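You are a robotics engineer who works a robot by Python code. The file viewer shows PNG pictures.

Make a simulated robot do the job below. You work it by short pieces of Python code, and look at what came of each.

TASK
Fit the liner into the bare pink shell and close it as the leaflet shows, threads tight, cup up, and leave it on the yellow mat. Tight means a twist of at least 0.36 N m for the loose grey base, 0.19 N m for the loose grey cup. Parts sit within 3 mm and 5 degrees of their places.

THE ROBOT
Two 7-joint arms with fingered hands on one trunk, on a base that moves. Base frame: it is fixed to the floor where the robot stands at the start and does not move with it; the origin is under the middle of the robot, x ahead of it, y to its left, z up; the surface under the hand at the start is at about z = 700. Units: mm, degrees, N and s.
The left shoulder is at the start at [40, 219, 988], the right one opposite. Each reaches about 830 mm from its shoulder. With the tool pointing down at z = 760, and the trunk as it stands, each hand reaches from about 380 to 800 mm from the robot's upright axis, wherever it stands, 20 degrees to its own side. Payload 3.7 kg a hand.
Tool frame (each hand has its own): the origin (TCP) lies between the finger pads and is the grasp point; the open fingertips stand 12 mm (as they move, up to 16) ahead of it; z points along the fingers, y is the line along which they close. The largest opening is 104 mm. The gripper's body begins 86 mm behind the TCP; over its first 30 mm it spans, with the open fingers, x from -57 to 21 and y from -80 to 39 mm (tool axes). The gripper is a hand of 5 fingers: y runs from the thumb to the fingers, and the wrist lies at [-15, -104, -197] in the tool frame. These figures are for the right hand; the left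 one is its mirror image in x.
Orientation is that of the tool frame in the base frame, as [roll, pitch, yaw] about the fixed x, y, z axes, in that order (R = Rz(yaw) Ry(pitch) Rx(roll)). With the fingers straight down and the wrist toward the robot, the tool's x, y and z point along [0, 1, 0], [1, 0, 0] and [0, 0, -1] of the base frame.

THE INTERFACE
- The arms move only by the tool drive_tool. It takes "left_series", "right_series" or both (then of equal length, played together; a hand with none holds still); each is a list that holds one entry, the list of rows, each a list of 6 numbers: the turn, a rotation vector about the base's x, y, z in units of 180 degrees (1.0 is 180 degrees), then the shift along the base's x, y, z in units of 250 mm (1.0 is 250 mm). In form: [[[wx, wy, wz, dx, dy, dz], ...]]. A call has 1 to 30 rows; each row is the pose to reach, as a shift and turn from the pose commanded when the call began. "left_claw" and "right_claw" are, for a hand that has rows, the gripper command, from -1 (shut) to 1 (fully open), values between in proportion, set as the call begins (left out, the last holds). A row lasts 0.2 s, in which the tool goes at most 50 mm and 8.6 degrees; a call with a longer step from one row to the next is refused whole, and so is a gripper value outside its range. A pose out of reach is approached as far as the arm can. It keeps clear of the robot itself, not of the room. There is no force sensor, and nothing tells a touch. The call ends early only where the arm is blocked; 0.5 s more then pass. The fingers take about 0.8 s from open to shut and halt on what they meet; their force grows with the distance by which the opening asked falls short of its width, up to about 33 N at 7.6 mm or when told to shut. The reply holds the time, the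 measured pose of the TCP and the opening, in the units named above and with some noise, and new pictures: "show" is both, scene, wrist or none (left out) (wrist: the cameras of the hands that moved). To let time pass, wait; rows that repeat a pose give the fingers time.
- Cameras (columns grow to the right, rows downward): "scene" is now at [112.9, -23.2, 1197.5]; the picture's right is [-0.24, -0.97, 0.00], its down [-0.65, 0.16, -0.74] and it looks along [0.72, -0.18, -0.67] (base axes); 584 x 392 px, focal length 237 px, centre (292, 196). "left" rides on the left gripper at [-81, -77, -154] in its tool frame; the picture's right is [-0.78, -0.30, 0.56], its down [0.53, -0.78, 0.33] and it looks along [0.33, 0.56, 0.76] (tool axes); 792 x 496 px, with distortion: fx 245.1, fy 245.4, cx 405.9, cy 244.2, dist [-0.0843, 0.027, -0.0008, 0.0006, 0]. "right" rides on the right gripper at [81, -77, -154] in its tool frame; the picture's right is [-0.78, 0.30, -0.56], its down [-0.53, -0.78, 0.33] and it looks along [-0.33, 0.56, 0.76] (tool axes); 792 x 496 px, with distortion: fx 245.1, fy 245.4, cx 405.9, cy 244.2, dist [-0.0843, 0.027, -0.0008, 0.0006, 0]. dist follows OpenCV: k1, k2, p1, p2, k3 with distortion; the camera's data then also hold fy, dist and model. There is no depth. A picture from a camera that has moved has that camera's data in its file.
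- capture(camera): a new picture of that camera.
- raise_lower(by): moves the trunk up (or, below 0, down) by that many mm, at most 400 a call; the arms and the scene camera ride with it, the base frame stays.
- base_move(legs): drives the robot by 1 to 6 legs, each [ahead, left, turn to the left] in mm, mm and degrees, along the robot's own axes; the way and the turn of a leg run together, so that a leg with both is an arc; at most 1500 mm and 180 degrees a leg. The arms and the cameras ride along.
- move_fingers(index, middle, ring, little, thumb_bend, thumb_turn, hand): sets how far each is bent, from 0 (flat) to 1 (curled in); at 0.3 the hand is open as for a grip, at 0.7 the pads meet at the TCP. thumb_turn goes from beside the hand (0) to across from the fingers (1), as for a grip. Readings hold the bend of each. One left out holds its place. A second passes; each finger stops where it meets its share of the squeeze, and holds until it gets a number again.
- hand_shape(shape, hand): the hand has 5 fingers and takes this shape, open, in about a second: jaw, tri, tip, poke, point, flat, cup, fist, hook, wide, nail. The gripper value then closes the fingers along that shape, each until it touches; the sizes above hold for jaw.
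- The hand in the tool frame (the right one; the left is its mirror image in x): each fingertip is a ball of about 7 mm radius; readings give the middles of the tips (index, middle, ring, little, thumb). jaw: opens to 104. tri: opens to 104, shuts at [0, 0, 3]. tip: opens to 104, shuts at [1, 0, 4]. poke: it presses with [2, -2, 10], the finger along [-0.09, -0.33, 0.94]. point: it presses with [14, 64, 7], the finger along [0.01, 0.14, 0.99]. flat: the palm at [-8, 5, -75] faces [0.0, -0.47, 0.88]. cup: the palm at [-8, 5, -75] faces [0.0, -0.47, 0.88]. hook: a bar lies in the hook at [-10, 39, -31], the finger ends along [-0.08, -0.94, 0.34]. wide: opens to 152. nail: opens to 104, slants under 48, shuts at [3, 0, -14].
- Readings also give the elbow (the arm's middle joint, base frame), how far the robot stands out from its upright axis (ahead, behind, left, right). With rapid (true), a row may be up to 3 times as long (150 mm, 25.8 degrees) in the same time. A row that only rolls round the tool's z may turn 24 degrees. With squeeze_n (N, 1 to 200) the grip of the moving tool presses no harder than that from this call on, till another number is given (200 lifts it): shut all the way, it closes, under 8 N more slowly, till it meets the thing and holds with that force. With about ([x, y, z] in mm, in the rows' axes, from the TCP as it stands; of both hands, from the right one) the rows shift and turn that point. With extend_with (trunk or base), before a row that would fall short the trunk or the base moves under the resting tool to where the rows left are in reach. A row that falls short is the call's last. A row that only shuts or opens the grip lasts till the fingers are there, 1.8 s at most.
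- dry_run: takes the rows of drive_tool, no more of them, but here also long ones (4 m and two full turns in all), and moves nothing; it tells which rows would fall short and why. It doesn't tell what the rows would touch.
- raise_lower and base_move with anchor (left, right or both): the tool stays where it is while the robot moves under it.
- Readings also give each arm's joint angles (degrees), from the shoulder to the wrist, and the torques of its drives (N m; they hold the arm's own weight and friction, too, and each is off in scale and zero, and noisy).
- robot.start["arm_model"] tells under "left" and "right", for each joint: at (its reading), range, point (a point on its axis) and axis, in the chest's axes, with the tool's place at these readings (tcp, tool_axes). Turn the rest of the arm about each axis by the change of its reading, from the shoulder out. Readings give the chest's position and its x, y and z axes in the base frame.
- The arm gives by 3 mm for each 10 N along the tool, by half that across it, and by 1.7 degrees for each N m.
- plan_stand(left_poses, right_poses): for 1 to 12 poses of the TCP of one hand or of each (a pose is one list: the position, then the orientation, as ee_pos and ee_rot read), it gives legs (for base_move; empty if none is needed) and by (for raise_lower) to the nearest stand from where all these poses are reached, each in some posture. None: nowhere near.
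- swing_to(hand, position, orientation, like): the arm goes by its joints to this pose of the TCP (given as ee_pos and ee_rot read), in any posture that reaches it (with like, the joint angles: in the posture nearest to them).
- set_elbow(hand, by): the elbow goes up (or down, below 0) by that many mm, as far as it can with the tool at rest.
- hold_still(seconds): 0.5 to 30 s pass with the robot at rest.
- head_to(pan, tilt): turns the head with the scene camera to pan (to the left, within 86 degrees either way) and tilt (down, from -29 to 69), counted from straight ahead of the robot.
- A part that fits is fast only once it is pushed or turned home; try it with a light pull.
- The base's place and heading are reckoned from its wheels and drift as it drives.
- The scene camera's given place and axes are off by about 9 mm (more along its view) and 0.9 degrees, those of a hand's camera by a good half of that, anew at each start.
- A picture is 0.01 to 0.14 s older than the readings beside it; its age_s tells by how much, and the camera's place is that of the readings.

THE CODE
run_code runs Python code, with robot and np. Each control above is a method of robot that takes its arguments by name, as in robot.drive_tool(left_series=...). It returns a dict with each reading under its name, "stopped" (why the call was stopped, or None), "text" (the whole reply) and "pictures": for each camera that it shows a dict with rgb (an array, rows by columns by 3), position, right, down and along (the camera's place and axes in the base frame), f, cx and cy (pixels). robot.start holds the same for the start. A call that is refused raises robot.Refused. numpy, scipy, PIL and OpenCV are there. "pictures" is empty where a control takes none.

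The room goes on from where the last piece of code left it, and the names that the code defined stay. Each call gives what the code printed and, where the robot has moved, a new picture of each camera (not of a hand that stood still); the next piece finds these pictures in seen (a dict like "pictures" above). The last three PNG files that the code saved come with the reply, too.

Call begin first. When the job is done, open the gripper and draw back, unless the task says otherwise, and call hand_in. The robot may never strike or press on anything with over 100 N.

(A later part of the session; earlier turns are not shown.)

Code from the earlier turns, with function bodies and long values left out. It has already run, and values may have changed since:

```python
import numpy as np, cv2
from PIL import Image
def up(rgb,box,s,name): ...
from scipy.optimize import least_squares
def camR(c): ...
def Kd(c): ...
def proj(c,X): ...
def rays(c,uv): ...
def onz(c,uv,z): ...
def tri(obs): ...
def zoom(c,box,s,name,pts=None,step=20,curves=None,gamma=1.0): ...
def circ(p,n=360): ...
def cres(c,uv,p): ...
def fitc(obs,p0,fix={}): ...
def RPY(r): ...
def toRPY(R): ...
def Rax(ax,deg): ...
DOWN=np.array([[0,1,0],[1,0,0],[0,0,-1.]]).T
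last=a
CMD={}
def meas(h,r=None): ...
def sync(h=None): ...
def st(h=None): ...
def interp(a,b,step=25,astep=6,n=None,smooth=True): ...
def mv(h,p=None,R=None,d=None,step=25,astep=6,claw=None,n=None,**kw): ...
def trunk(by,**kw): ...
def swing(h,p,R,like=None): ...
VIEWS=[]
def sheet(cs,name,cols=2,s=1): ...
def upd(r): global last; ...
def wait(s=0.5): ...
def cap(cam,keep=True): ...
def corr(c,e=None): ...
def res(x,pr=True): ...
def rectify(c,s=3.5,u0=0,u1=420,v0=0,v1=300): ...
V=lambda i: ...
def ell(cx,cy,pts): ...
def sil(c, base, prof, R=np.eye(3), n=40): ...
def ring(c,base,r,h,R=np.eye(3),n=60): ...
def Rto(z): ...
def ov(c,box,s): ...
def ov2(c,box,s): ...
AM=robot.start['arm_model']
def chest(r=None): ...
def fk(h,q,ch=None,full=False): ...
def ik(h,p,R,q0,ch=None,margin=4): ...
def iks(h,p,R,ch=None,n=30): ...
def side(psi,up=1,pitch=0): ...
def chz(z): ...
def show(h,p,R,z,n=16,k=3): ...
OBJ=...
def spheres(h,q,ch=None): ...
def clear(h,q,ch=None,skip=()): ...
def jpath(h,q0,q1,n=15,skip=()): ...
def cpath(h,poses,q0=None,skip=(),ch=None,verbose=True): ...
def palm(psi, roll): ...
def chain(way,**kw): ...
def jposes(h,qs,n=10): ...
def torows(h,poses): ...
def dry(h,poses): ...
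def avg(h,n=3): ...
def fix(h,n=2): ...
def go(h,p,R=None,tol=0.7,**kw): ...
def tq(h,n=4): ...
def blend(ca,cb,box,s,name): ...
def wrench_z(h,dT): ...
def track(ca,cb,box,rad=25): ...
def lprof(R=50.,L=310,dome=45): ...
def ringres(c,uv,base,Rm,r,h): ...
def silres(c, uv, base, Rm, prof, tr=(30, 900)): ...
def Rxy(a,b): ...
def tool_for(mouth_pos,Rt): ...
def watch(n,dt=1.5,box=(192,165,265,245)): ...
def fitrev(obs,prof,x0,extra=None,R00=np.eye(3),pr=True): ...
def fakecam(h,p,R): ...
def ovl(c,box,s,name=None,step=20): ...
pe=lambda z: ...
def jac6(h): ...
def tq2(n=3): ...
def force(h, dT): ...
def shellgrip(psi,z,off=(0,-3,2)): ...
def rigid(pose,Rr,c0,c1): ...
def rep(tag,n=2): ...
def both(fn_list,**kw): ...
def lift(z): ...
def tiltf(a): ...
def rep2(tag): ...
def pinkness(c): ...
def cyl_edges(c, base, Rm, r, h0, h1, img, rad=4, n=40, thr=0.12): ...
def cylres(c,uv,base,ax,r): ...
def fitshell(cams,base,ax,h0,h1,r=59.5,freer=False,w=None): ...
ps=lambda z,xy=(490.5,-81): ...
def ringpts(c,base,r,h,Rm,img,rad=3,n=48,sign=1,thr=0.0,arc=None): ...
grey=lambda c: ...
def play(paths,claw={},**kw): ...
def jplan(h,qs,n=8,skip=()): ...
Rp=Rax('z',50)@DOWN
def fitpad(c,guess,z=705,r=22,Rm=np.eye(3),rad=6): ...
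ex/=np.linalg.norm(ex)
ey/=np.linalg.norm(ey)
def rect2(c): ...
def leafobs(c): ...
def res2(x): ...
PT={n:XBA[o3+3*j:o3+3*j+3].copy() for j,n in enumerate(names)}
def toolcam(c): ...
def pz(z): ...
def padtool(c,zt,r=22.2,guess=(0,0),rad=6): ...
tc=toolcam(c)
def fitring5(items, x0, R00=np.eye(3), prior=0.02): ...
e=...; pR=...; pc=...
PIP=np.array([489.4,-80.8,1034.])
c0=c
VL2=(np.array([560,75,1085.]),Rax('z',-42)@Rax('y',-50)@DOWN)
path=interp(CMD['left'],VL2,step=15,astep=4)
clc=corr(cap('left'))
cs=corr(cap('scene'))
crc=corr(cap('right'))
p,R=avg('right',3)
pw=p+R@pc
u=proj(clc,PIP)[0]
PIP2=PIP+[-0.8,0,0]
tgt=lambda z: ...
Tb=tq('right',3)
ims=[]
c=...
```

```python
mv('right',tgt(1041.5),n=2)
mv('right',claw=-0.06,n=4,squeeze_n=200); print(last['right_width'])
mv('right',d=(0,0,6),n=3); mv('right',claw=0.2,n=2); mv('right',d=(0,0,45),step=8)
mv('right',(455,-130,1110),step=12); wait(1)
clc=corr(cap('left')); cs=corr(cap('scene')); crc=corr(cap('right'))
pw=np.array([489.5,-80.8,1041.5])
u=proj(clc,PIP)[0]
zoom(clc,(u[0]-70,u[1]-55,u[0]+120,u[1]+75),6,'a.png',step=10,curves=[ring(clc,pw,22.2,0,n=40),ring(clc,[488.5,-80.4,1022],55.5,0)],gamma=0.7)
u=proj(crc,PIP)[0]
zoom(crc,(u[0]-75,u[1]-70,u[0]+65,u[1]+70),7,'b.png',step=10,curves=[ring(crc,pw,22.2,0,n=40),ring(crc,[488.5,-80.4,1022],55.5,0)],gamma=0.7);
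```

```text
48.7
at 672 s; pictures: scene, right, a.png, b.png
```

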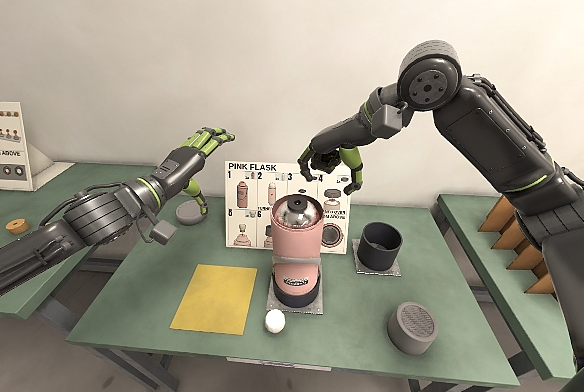

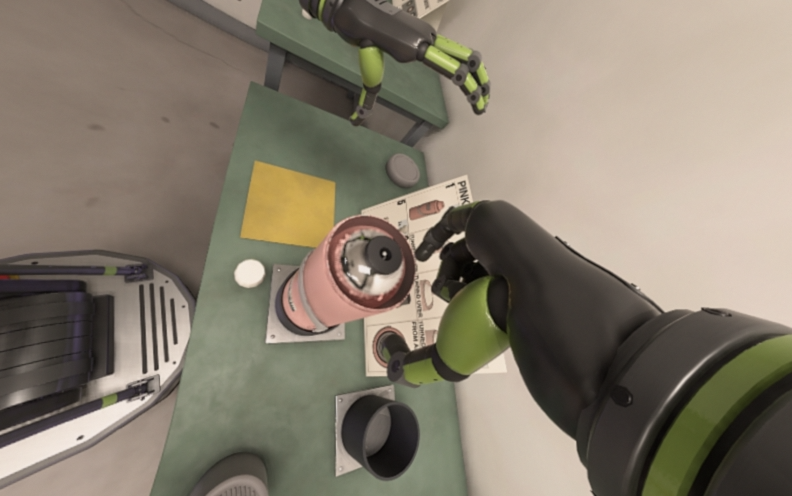

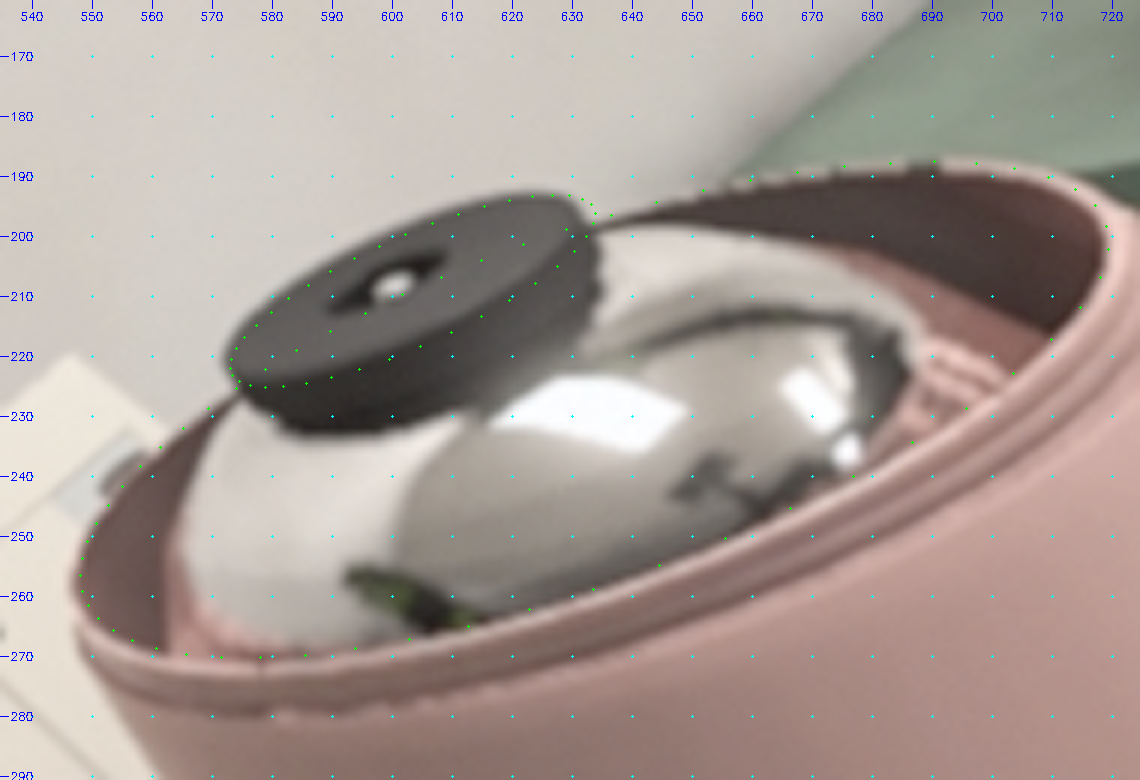

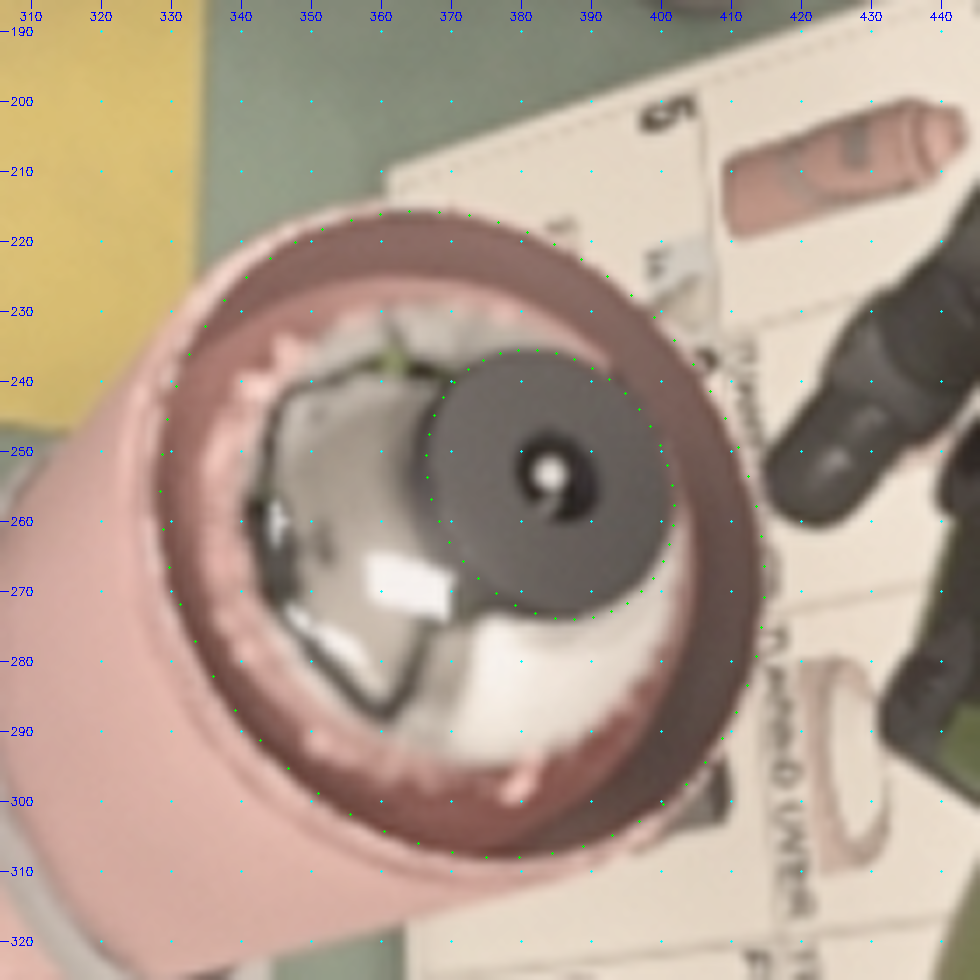

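```python
cand=[v for v in VIEWS if v['cam']=='right' and v['id']>=80]
def dens(c,u,v):
    c=corr(c); X=PT['TL']+u*ex+v*ey; uv=proj(c,[X,X+ex,X+ey]); 
    return np.linalg.svd(uv[1:]-uv[0])[1][1] if (uv.min()>40 and uv[0,0]<750 and uv[0,1]<450) else 0
sc_=sorted([(round(dens(v,310,115),2),v['id']) for v in cand],reverse=True); print(sc_[:8])
ims=[rectify(VIEWS[i],s=6,u0=210,u1=415,v0=60,v1=165) for i in (83,86)]
for im in ims:
    for y in range(0,im.shape[0],50): cv2.putText(im,str(y),(0,y+4),0,0.4,(0,0,255),1); cv2.line(im,(30,y),(40,y),(0,0,255),1)
Image.fromarray(np.vstack(ims)).save('a.png')
g=onz(corr(cs),(190,210),720)[0]; print(g,onz(crc,(403,169),720))
for yaw,pit in ((0,0),(15,0),(15,-10)):
    Rb=Rax('z',yaw)@Rax('y',pit)@DOWN
    print(robot.plan_stand(left_poses=[list(map(float,np.r_[g[:2],712,toRPY(Rb)]))])['text'])
    print(show('left',np.r_[g[:2],712],Rb,950))
```

```text
[(np.float64(0.87), 88), (np.float64(0.86), 84), (np.float64(0.86), 83), (np.float64(0.83), 87), (np.float64(0.82), 89), (np.float64(0.78), 86), (np.float64(0.76), 82), (np.float64(0.62), 81)]
[877.28 283.72 720.  ] [[866.56 280.67 720.  ]]
legs: [[300.0, 0.0, 0.0]]
by: -100.0
 none
legs: [[300.0, 0.0, 0.0]]
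by: -100.0
 none
legs: [[300.0, 0.0, 0.0]]
by: 0.0
 none
at 672 s; pictures: scene, a.png
```

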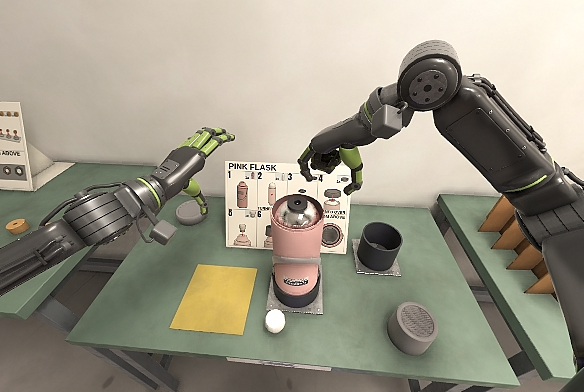

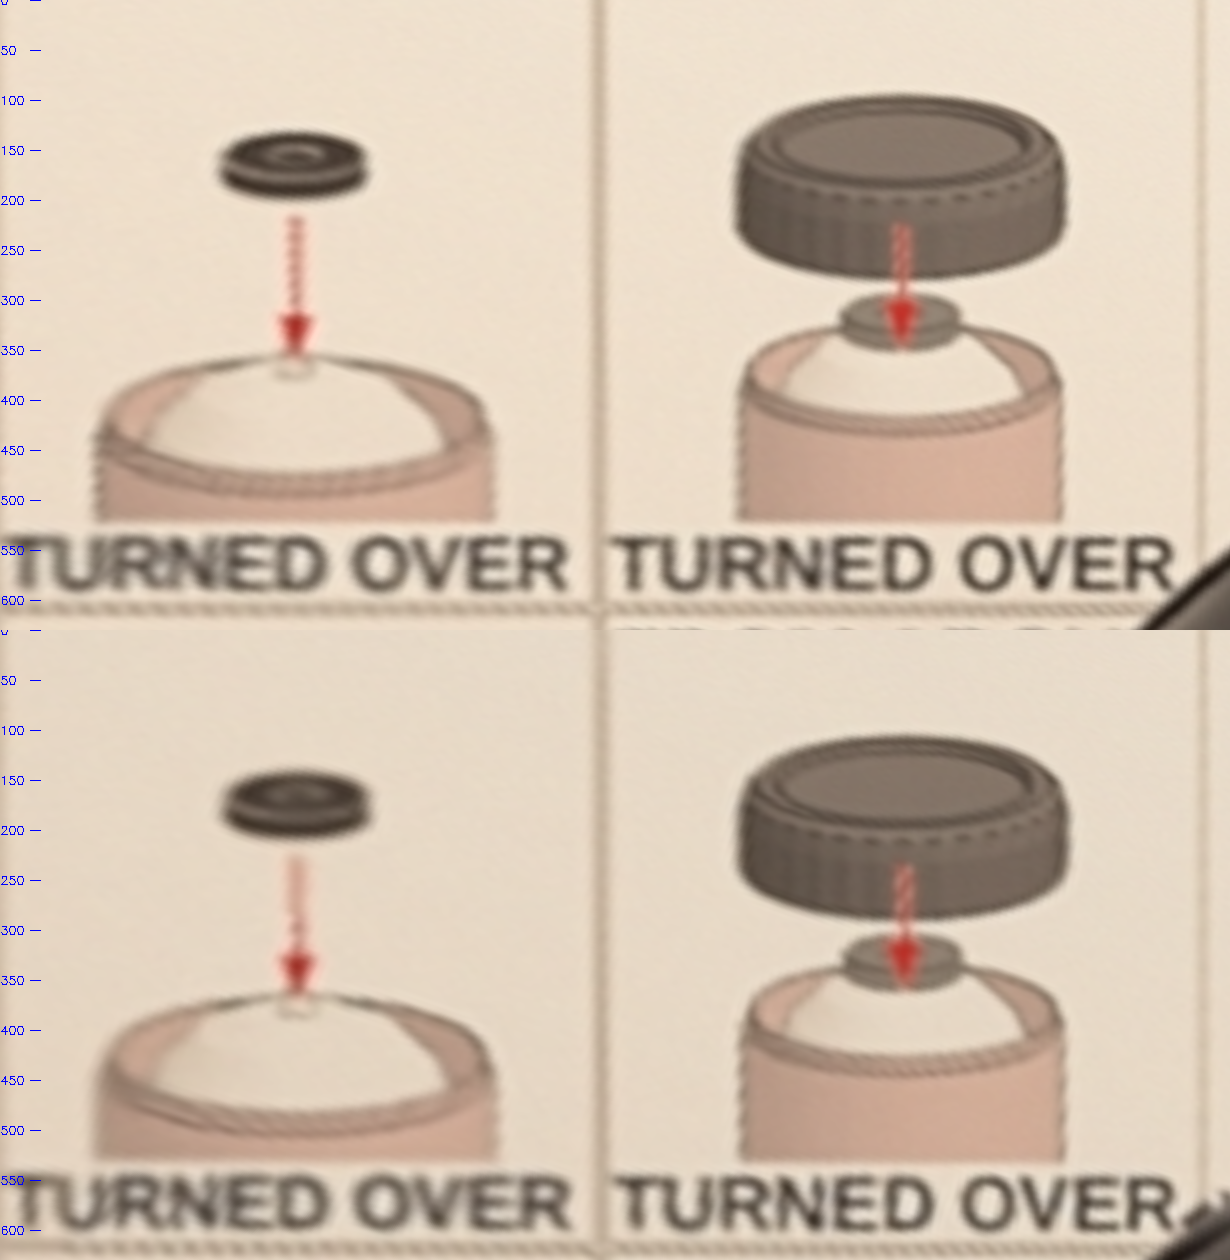

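```python
mv('right',(400,-330,1130),step=20)
VL3=(np.array([380,330,1000.]),Rax('z',-75)@DOWN); c=fakecam('left',*VL3); print(c['position'],proj(c,[[100,0,700],[300,0,700],[100,0,300]]))
path=chain([CMD['left'],((480,250,1080),Rax('z',-60)@Rax('y',-20)@DOWN),VL3]); cpath('left',path); 
play({'left':path}); wait(); st('left'); c=corr(cap('left'))
cur=[proj(c,[[x,y,700] for x in (0,100,200,300) for y in np.arange(-300,301,25)])]
zoom(c,(400,0,792,496),2.4,'a.png',curves=cur)
print(last['stands out'],last['robot x, y, heading'])
```

```text
[ 281.83  383.41 1154.  ] [[603.19 112.34]
 [499.21 160.27]
 [594.1  207.94]]
left end q [ 142.   81. -142.  108.  -52.   66.  121.] margin (4, 3) ikerr 0.0 {}
left pos [380.9 328.7 999.6] rpy [-179.9    0.3   15. ] w 152.0 err [ 0.9 -1.3 -0.4] [ 0.02  0.32 -0.  ] 
   q [130.9, 82.6, -129.0, 107.8, -54.3, 68.3, 122.5] tq [7.09, -7.82, 6.51, 0.96, 0.55, -0.19, -0.09] bend [0.14, 0.16, 0.13, 0.0, 0.0, 1.0] elbow [91.0, 530.4, 1195.8]
[463.0, 341.0, 597.0, 593.0] [1.4, 0.4, 0.1]
at 680 s; pictures: scene, right, left, a.png
```

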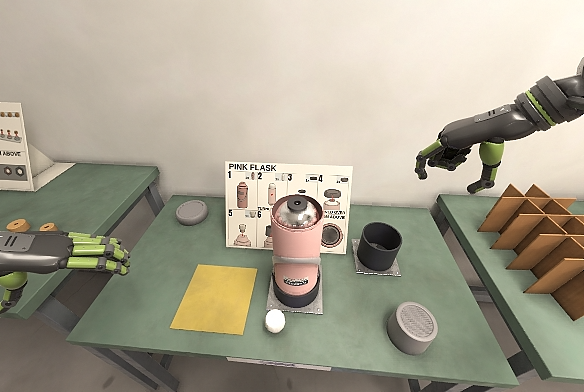

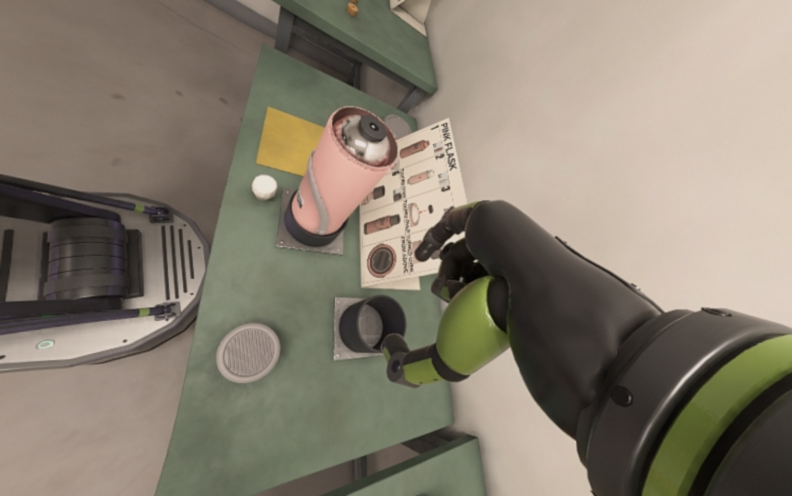

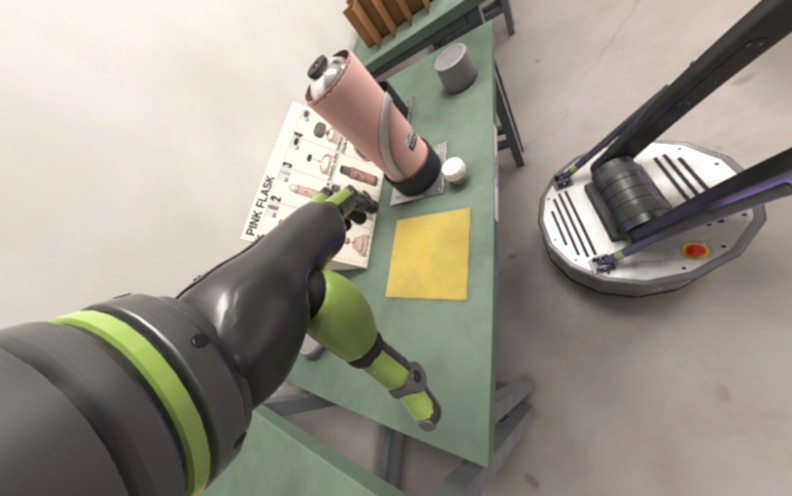

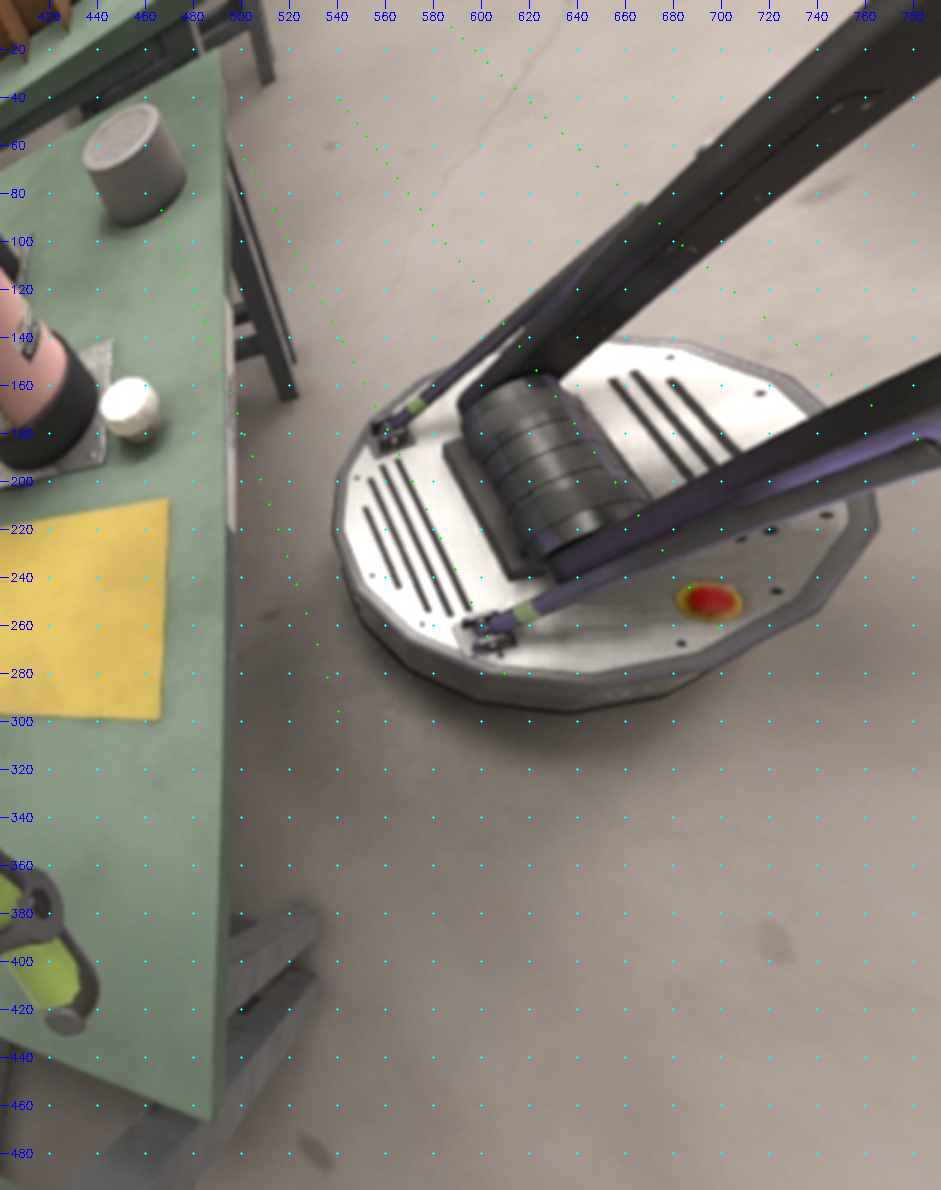

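```python
for i in (61,64): print(i,VIEWS[i]['cam'],VIEWS[i]['read']['time'],VIEWS[i]['position'])
print('lower',tri([(V(61),(520,38)),(V(64),(640,33))]))
print('upper',tri([(V(61),(590,158)),(V(64),(698,160))]))
sheet([VIEWS[61],VIEWS[64],VIEWS[67],VIEWS[76]],'a.png')
```

```text
61 right 361.4 [ 372.6 -292.2  995.1]
64 right 380.4 [ 372.6 -208.   834. ]
lower (array([185.32,  72.44, 987.12]), [array([-39. ,  19.4]), array([108.8, -56.2])])
upper (array([ 190.95,   65.5 , 1166.36]), [array([-41.7,   7.7]), array([ 97.3, -11.3])])
at 680 s; pictures: a.png
```

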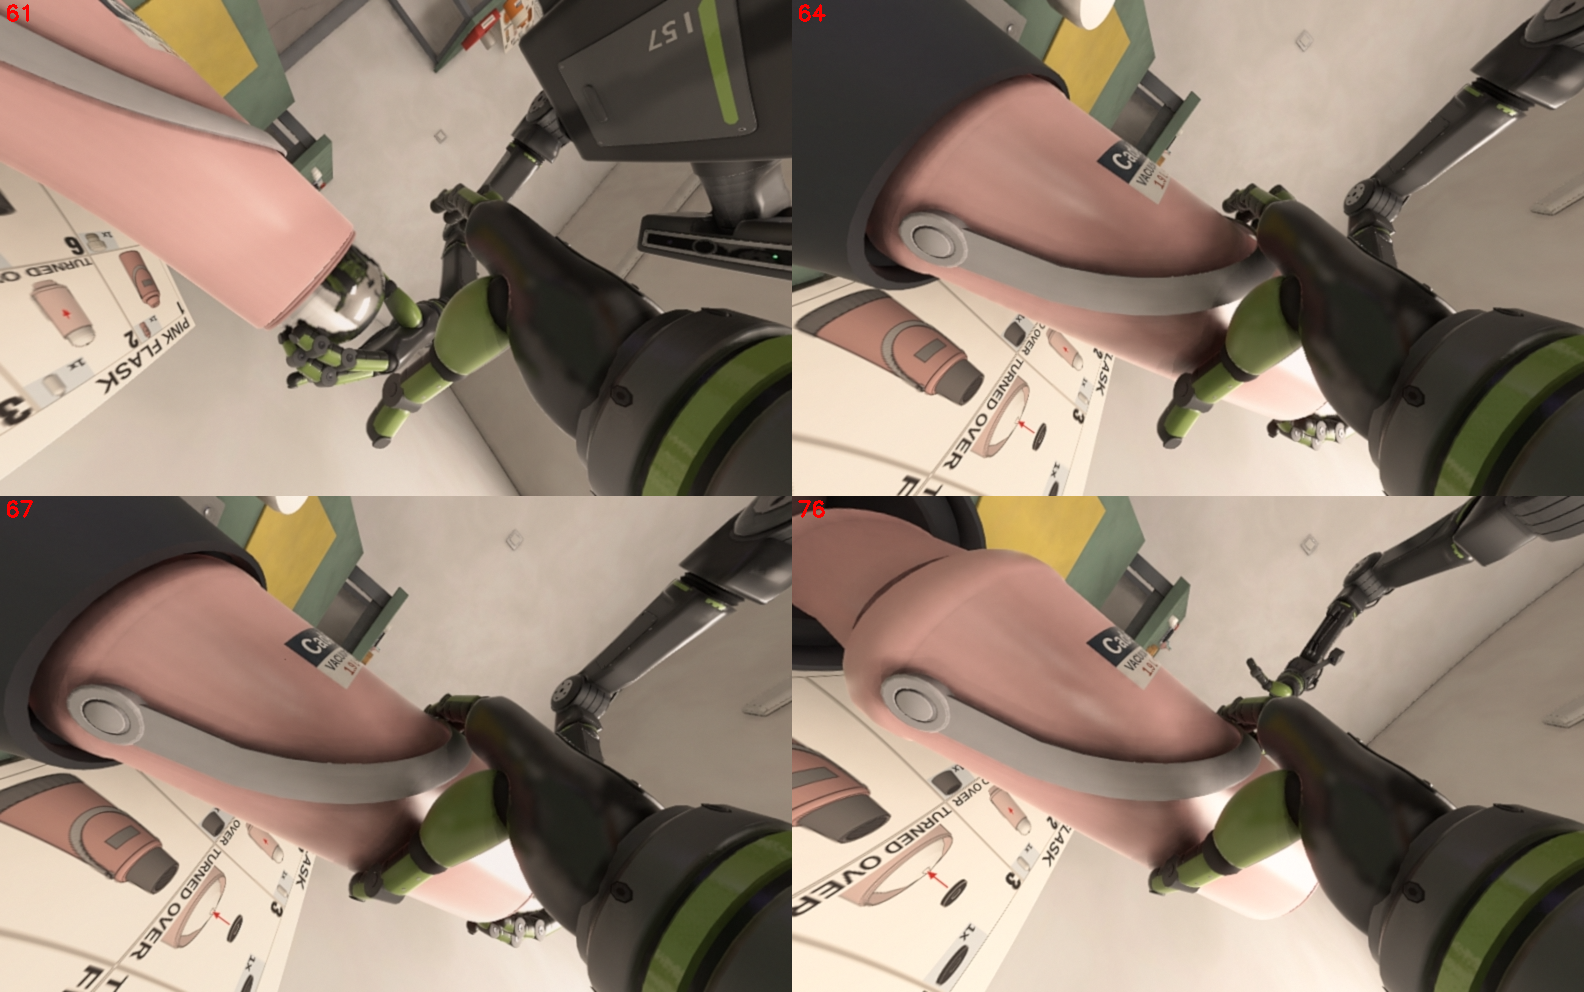

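```python
VL4=(np.array([330,330,900.]),Rax('z',-105)@Rax('y',-30)@DOWN); c=fakecam('left',*VL4); print(c['position'],proj(c,[[100,0,700],[100,0,850],[100,0,1000],[300,0,700]]))
sync('left'); path=interp(CMD['left'],VL4); cpath('left',path); print(dry('left',[VL4]))
play({'left':path}); wait(); st('left'); c=corr(cap('left'))
cur=[proj(c,[[x,120,z] for x in (0,100,200) for z in np.arange(700,1101,25)])]
zoom(c,(350,0,792,400),2.6,'a.png',curves=cur,pts=proj(c,[[x,120,z] for x in (0,100,200) for z in np.arange(700,1101,100)]))
```

```text
[288.95 489.75 994.87] [[512.25 202.26]
 [477.91 147.17]
 [434.21  79.86]
 [444.44 259.39]]
left end q [ 102.   73. -135.   84.  -15.   84.   57.] margin (12, 3) ikerr 0.0 {}
every row is in reach
left pos [329.6 331.4 899.6] rpy [149.8  -0.1 -15. ] w 152.0 err [-0.4  1.4 -0.4] [-0.22 -0.04 -0.  ] 
   q [100.8, 75.2, -130.9, 85.0, -17.4, 85.0, 59.3] tq [8.04, -2.81, 5.21, 1.58, 0.91, 0.86, -0.07] bend [0.14, 0.16, 0.13, 0.0, 0.0, 1.0] elbow [137.6, 520.1, 1162.1]
at 684 s; pictures: scene, left, a.png
```

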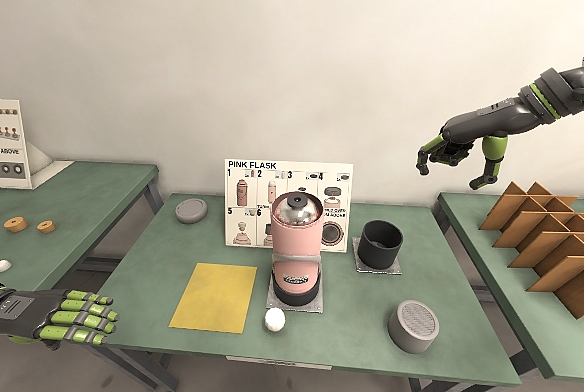

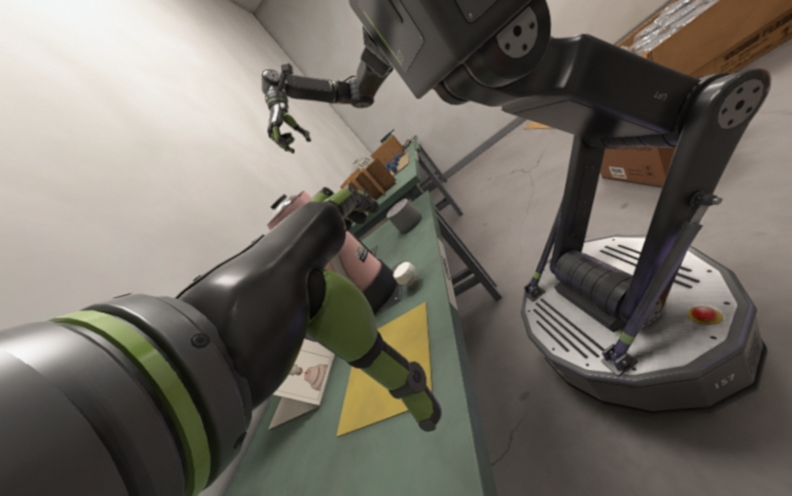

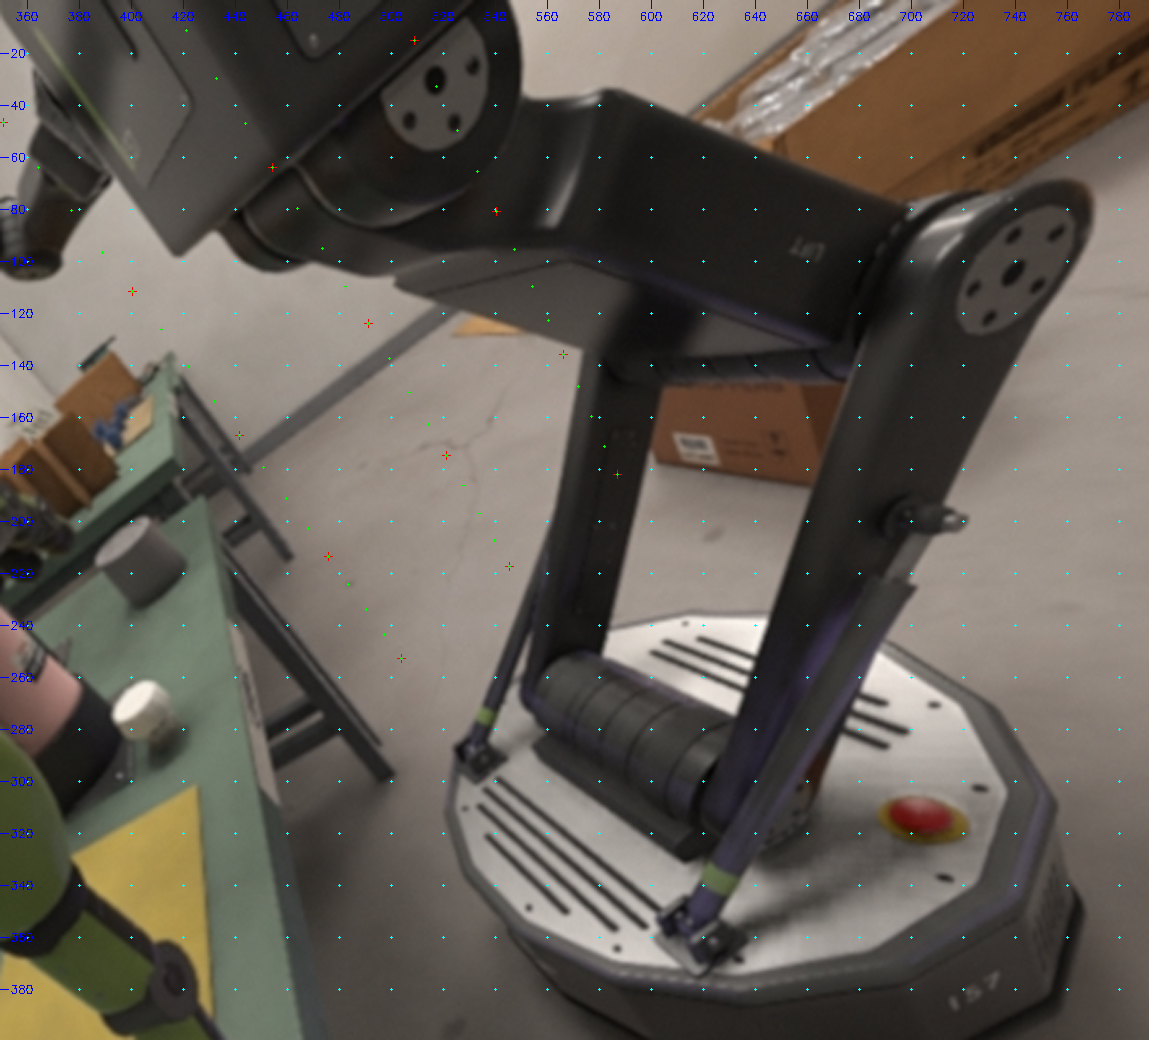

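```python
path=interp(CMD['left'],(np.array([500,260,1150.]),Rax('z',-62)@Rax('y',-35)@DOWN)); cpath('left',path); play({'left':path}); st('left')
q=np.array(last['left_joint angles'])
qL,e=ik('left',(500,260,1080),Rax('z',-10)@DOWN,[95,55,-75,95,90,-70,30]); print(np.round(qL),e)
pathL=jplan('left',[[88,75,-72,95,-40,-30,130],[88,72,-72,95,30,-45,70],qL])
```

```text
left end q [ 128.   72. -121.   93.  -18.   49.  114.] margin (16, 3) ikerr 0.001 {}
left pos [ 499.8  260.6 1151.6] rpy [144.9  -0.1  28. ] w 152.0 err [-0.2  0.6  1.6] [-0.04 -0.14 -0.  ] 
   q [123.2, 73.0, -113.3, 92.9, -21.8, 49.9, 117.4] tq [9.05, -5.57, 7.11, 0.21, 0.86, -0.25, -0.12] bend [0.14, 0.16, 0.13, 0.0, 0.0, 1.0] elbow [135.2, 516.5, 1208.8]
[100.  62. -79. 109.  78. -78.  38.] 0.0006207647320920711
[[609, 320, 1231], [613, 446, 1335], [634, 477, 1272], [634, 459, 1178], [595, 353, 1124], [500, 260, 1080]]
   {}
   {}
   {}
left end q [ 93.  61. -70. 109.  76. -81.  37.] margin (34, 3) ikerr 0.0 {}
at 688 s; pictures: scene, left
```

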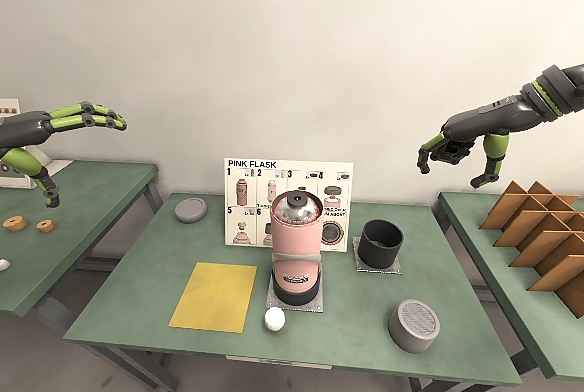

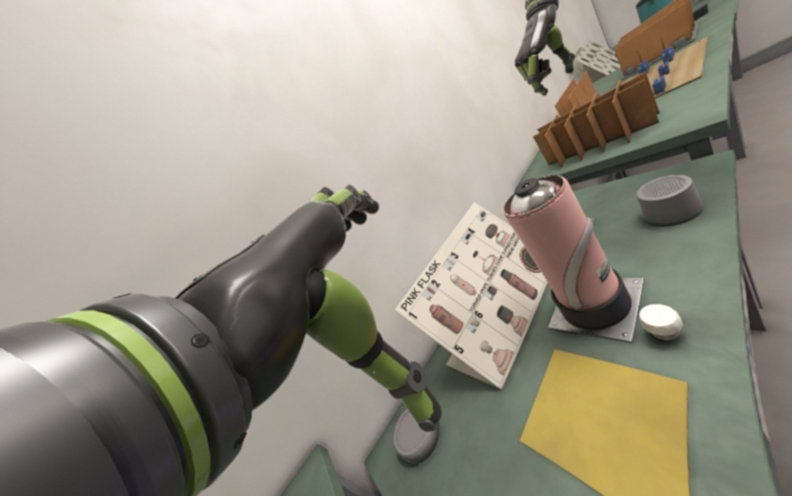

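```python
play({'left':pathL}); st('left')
B=np.array([868,281,0.])
for dx,dy,z in ((170,50,1100),(185,50,1100),(190,50,1137)):
    for yaw in (0,-14):
        ch=(np.array([4+dx,dy,z*1.]),np.eye(3)); q,e=ik('left',B+[0,0,712],Rax('z',yaw)@DOWN,[70,30,-80,40,80,-40,20],ch); print(dx,dy,z,yaw,np.round(q),round(e,3),{k:v for k,v in clear('left',q,ch,('base',)).items() if v[0]<120})
```

```text
left pos [ 499.6  258.9 1078.9] rpy [179.9   0.   79.7] w 152.0 err [-0.34 -1.12 -1.2 ] [-0.01 -0.1  -0.29] 
   q [89.4, 61.4, -66.3, 110.1, 74.9, -82.4, 37.1] tq [11.07, 0.94, 6.94, 1.17, -0.41, 0.87, -0.02] bend [0.14, 0.16, 0.13, 0.0, 0.0, 1.0] elbow [209.4, 486.4, 1165.5]
170 50 1100 0 [ 71.  23. -91.  42.  64. -38.  32.] 0.0 {'table': (10, 'thumb'), 'leaf': (58, 'cam'), 'base': (89, 'wrist')}
170 50 1100 -14 [ 69.  22. -83.  36.  79. -37.   1.] 0.0 {'table': (10, 'thumb'), 'leaf': (75, 'cam'), 'base': (89, 'wrist')}
185 50 1100 0 [ 71.  27. -93.  50.  61. -39.  39.] 0.0 {'table': (10, 'thumb'), 'leaf': (58, 'cam'), 'base': (89, 'wrist')}
185 50 1100 -14 [ 69.  27. -85.  45.  74. -37.   9.] 0.0 {'table': (10, 'thumb'), 'leaf': (75, 'cam'), 'base': (89, 'wrist')}
190 50 1137 0 [ 67.  24. -92.  45.  59. -35.  38.] 0.0 {'table': (10, 'thumb'), 'leaf': (58, 'cam'), 'base': (89, 'wrist')}
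190 50 1137 -14 [ 65.  24. -85.  40.  76. -33.   5.] 0.0 {'table': (10, 'thumb'), 'leaf': (75, 'cam'), 'base': (89, 'wrist')}
at 699 s; pictures: scene, left
```

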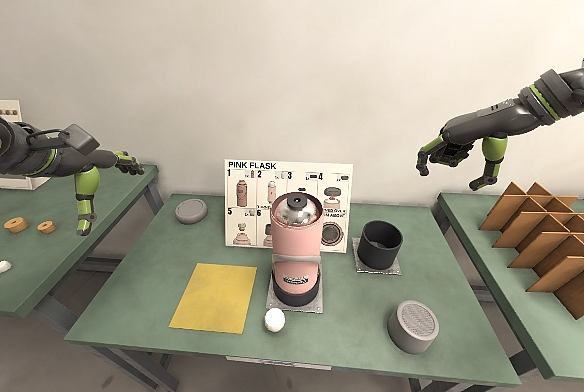

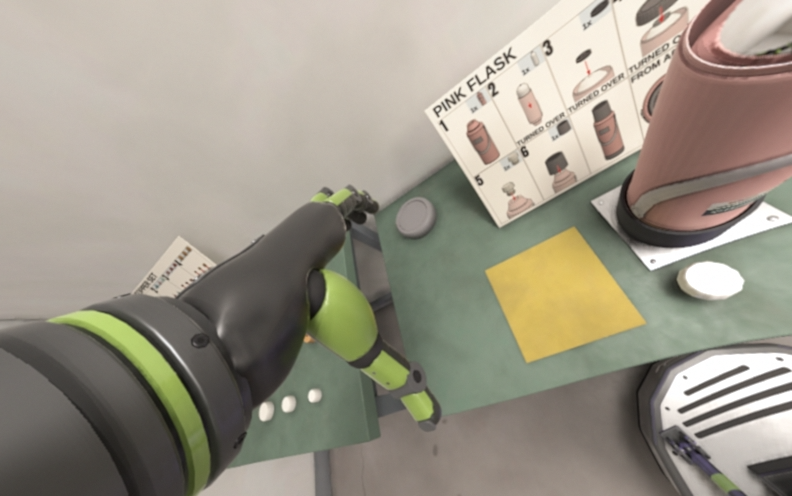

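```python
import inspect
print(OBJ); print(AM['left']['range'],AM['right']['range'])
cs=cap('scene'); cl=cap('left'); cr=cap('right')
Image.fromarray(cv2.resize(cs['rgb'].astype(np.uint8),None,fx=2,fy=2,interpolation=cv2.INTER_CUBIC)).save('s.png')
Image.fromarray(cl['rgb'].astype(np.uint8)).save('l.png'); Image.fromarray(cr['rgb'].astype(np.uint8)).save('r.png')
print(last['text'])
```

```text
{'shell': (490, -80.5, 62, 700, 1040), 'cup': (308, -352, 52, 700, 784), 'stopper': (372, -5, 27, 700, 750), 'base': (850, 275, 62, 700, 725), 'lholder': (553, -366, 60, 700, 810)}
[[-66.0, 170.0], [-23.0, 147.0], [-147.0, 147.0], [2.0, 144.0], [-164.0, 164.0], [-115.0, 115.0], [-172.0, 172.0]] [[-66.0, 170.0], [-23.0, 147.0], [-147.0, 147.0], [2.0, 144.0], [-164.0, 164.0], [-115.0, 115.0], [-172.0, 172.0]]
time: 699.5
left_ee_pos: [499.6, 258.9, 1078.9]
left_ee_rot: [179.9, 0.0, 79.7]
left_width: 152.0
left_shape: wide
left_bend: [0.14, 0.16, 0.13, 0.0, 0.0, 1.0]
left_fingertips: [[-6.6, 82.1, -13.7], [10.9, 82.8, -13.1], [27.0, 83.3, -17.0], [46.5, 78.7, -37.2], [0.2, -83.8, -15.4]]
left_joint angles: [89.4, 61.4, -66.3, 110.1, 74.9, -82.4, 37.1]
left_joint torques: [11.07, 0.94, 6.94, 1.17, -0.41, 0.87, -0.02]
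left_elbow: [209.4, 486.4, 1165.5]
right_ee_pos: [400.3, -329.5, 1128.8]
right_ee_rot: [179.8, -0.2, 140.1]
right_width: 62.3
right_shape: nail
right_bend: [0.49, 0.93, 0.95, 0.96, 0.38, 1.0]
right_fingertips: [[0.3, 38.6, -3.4], [-9.4, -4.4, -48.0], [-24.5, -7.7, -55.3], [-36.8, -8.0, -61.0], [-0.5, -39.1, -4.1]]
right_joint angles: [75.5, 75.8, -39.3, 106.0, 108.9, -90.3, -15.3]
right_joint torques: [8.81, 3.01, 4.38, -0.33, 0.2, 0.79, -0.03]
right_elbow: [131.2, -525.1, 1151.0]
left joints allow a turn about the tool's z of: [150.0, -160.0]
trunk travel left (down, up): [-396.0, 76.0]
robot x, y, heading: [1.4, 0.4, 0.1]
stands out: [597.0, 346.0, 562.0, 594.0]
chest position: [1.2, -0.5, 1159.9]
chest axes: [[1.0, 0.0, -0.0015], [0.0, 1.0, 0.0005], [0.0015, -0.0005, 1.0]]
head pan, tilt: [-10.1, 40.1]
at 699 s; pictures: s.png, l.png, r.png
```

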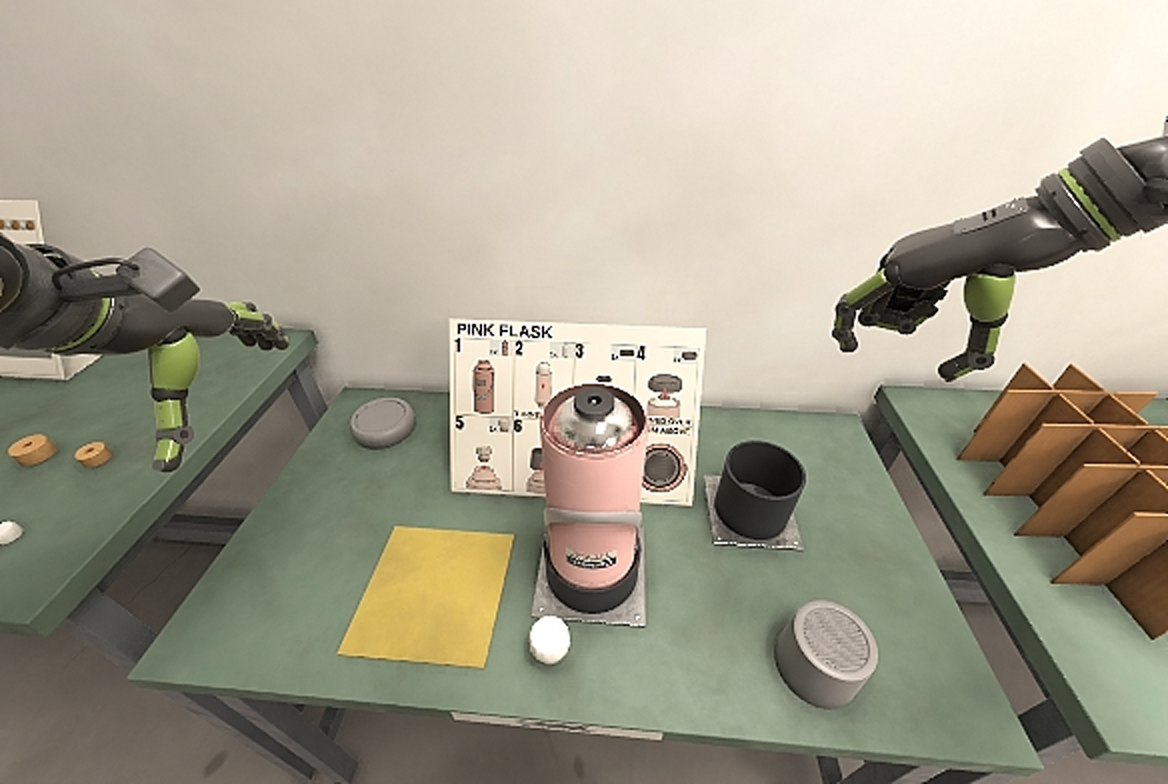

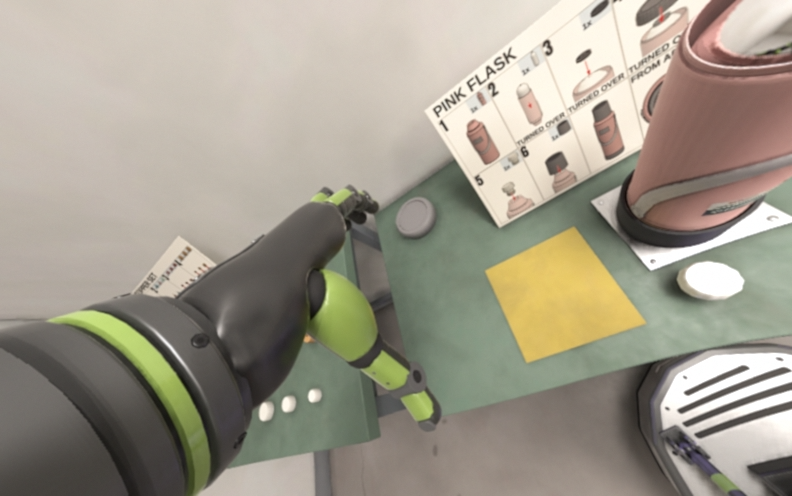

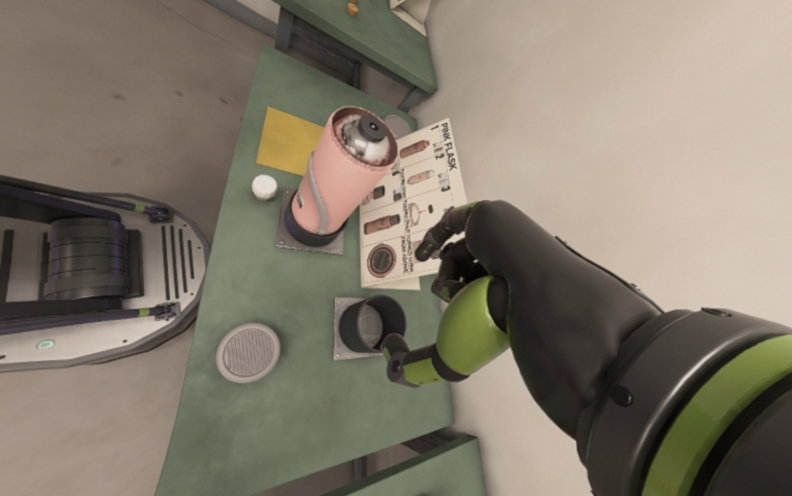

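```python
best=[]
for c in VIEWS:
    cc=corr(c)
    P4=np.array([PT[k] for k in ['TL','TR','BR','BL']])
    q=(P4-cc['position'])@camR(cc)
    if (q[:,2]<20).any(): continue
    uv=proj(cc,P4)
    if uv.min()<-30 or uv[:,0].max()>c['rgb'].shape[1]+30 or uv[:,1].max()>c['rgb'].shape[0]+30: continue
    best.append((cv2.contourArea(uv.astype(np.float32)),c['id'],c['cam']))
best.sort(reverse=True); print(best[:10])
for k in range(3):
    Image.fromarray(rectify(VIEWS[best[k][1]],s=3)).save(f'leaf{k}.png')
```

```text
[(68869.01806834787, 82, 'right'), (47855.25612682838, 11, 'left'), (41564.72794860402, 6, 'left'), (41090.30135130574, 7, 'left'), (40940.23418535573, 17, 'right'), (40555.842137966305, 81, 'right'), (36964.559985072345, 2, 'right'), (33526.64240166545, 93, 'right'), (32011.416623254074, 62, 'left'), (32004.6942290148, 63, 'left')]
at 699 s; pictures: leaf0.png, leaf1.png, leaf2.png
```

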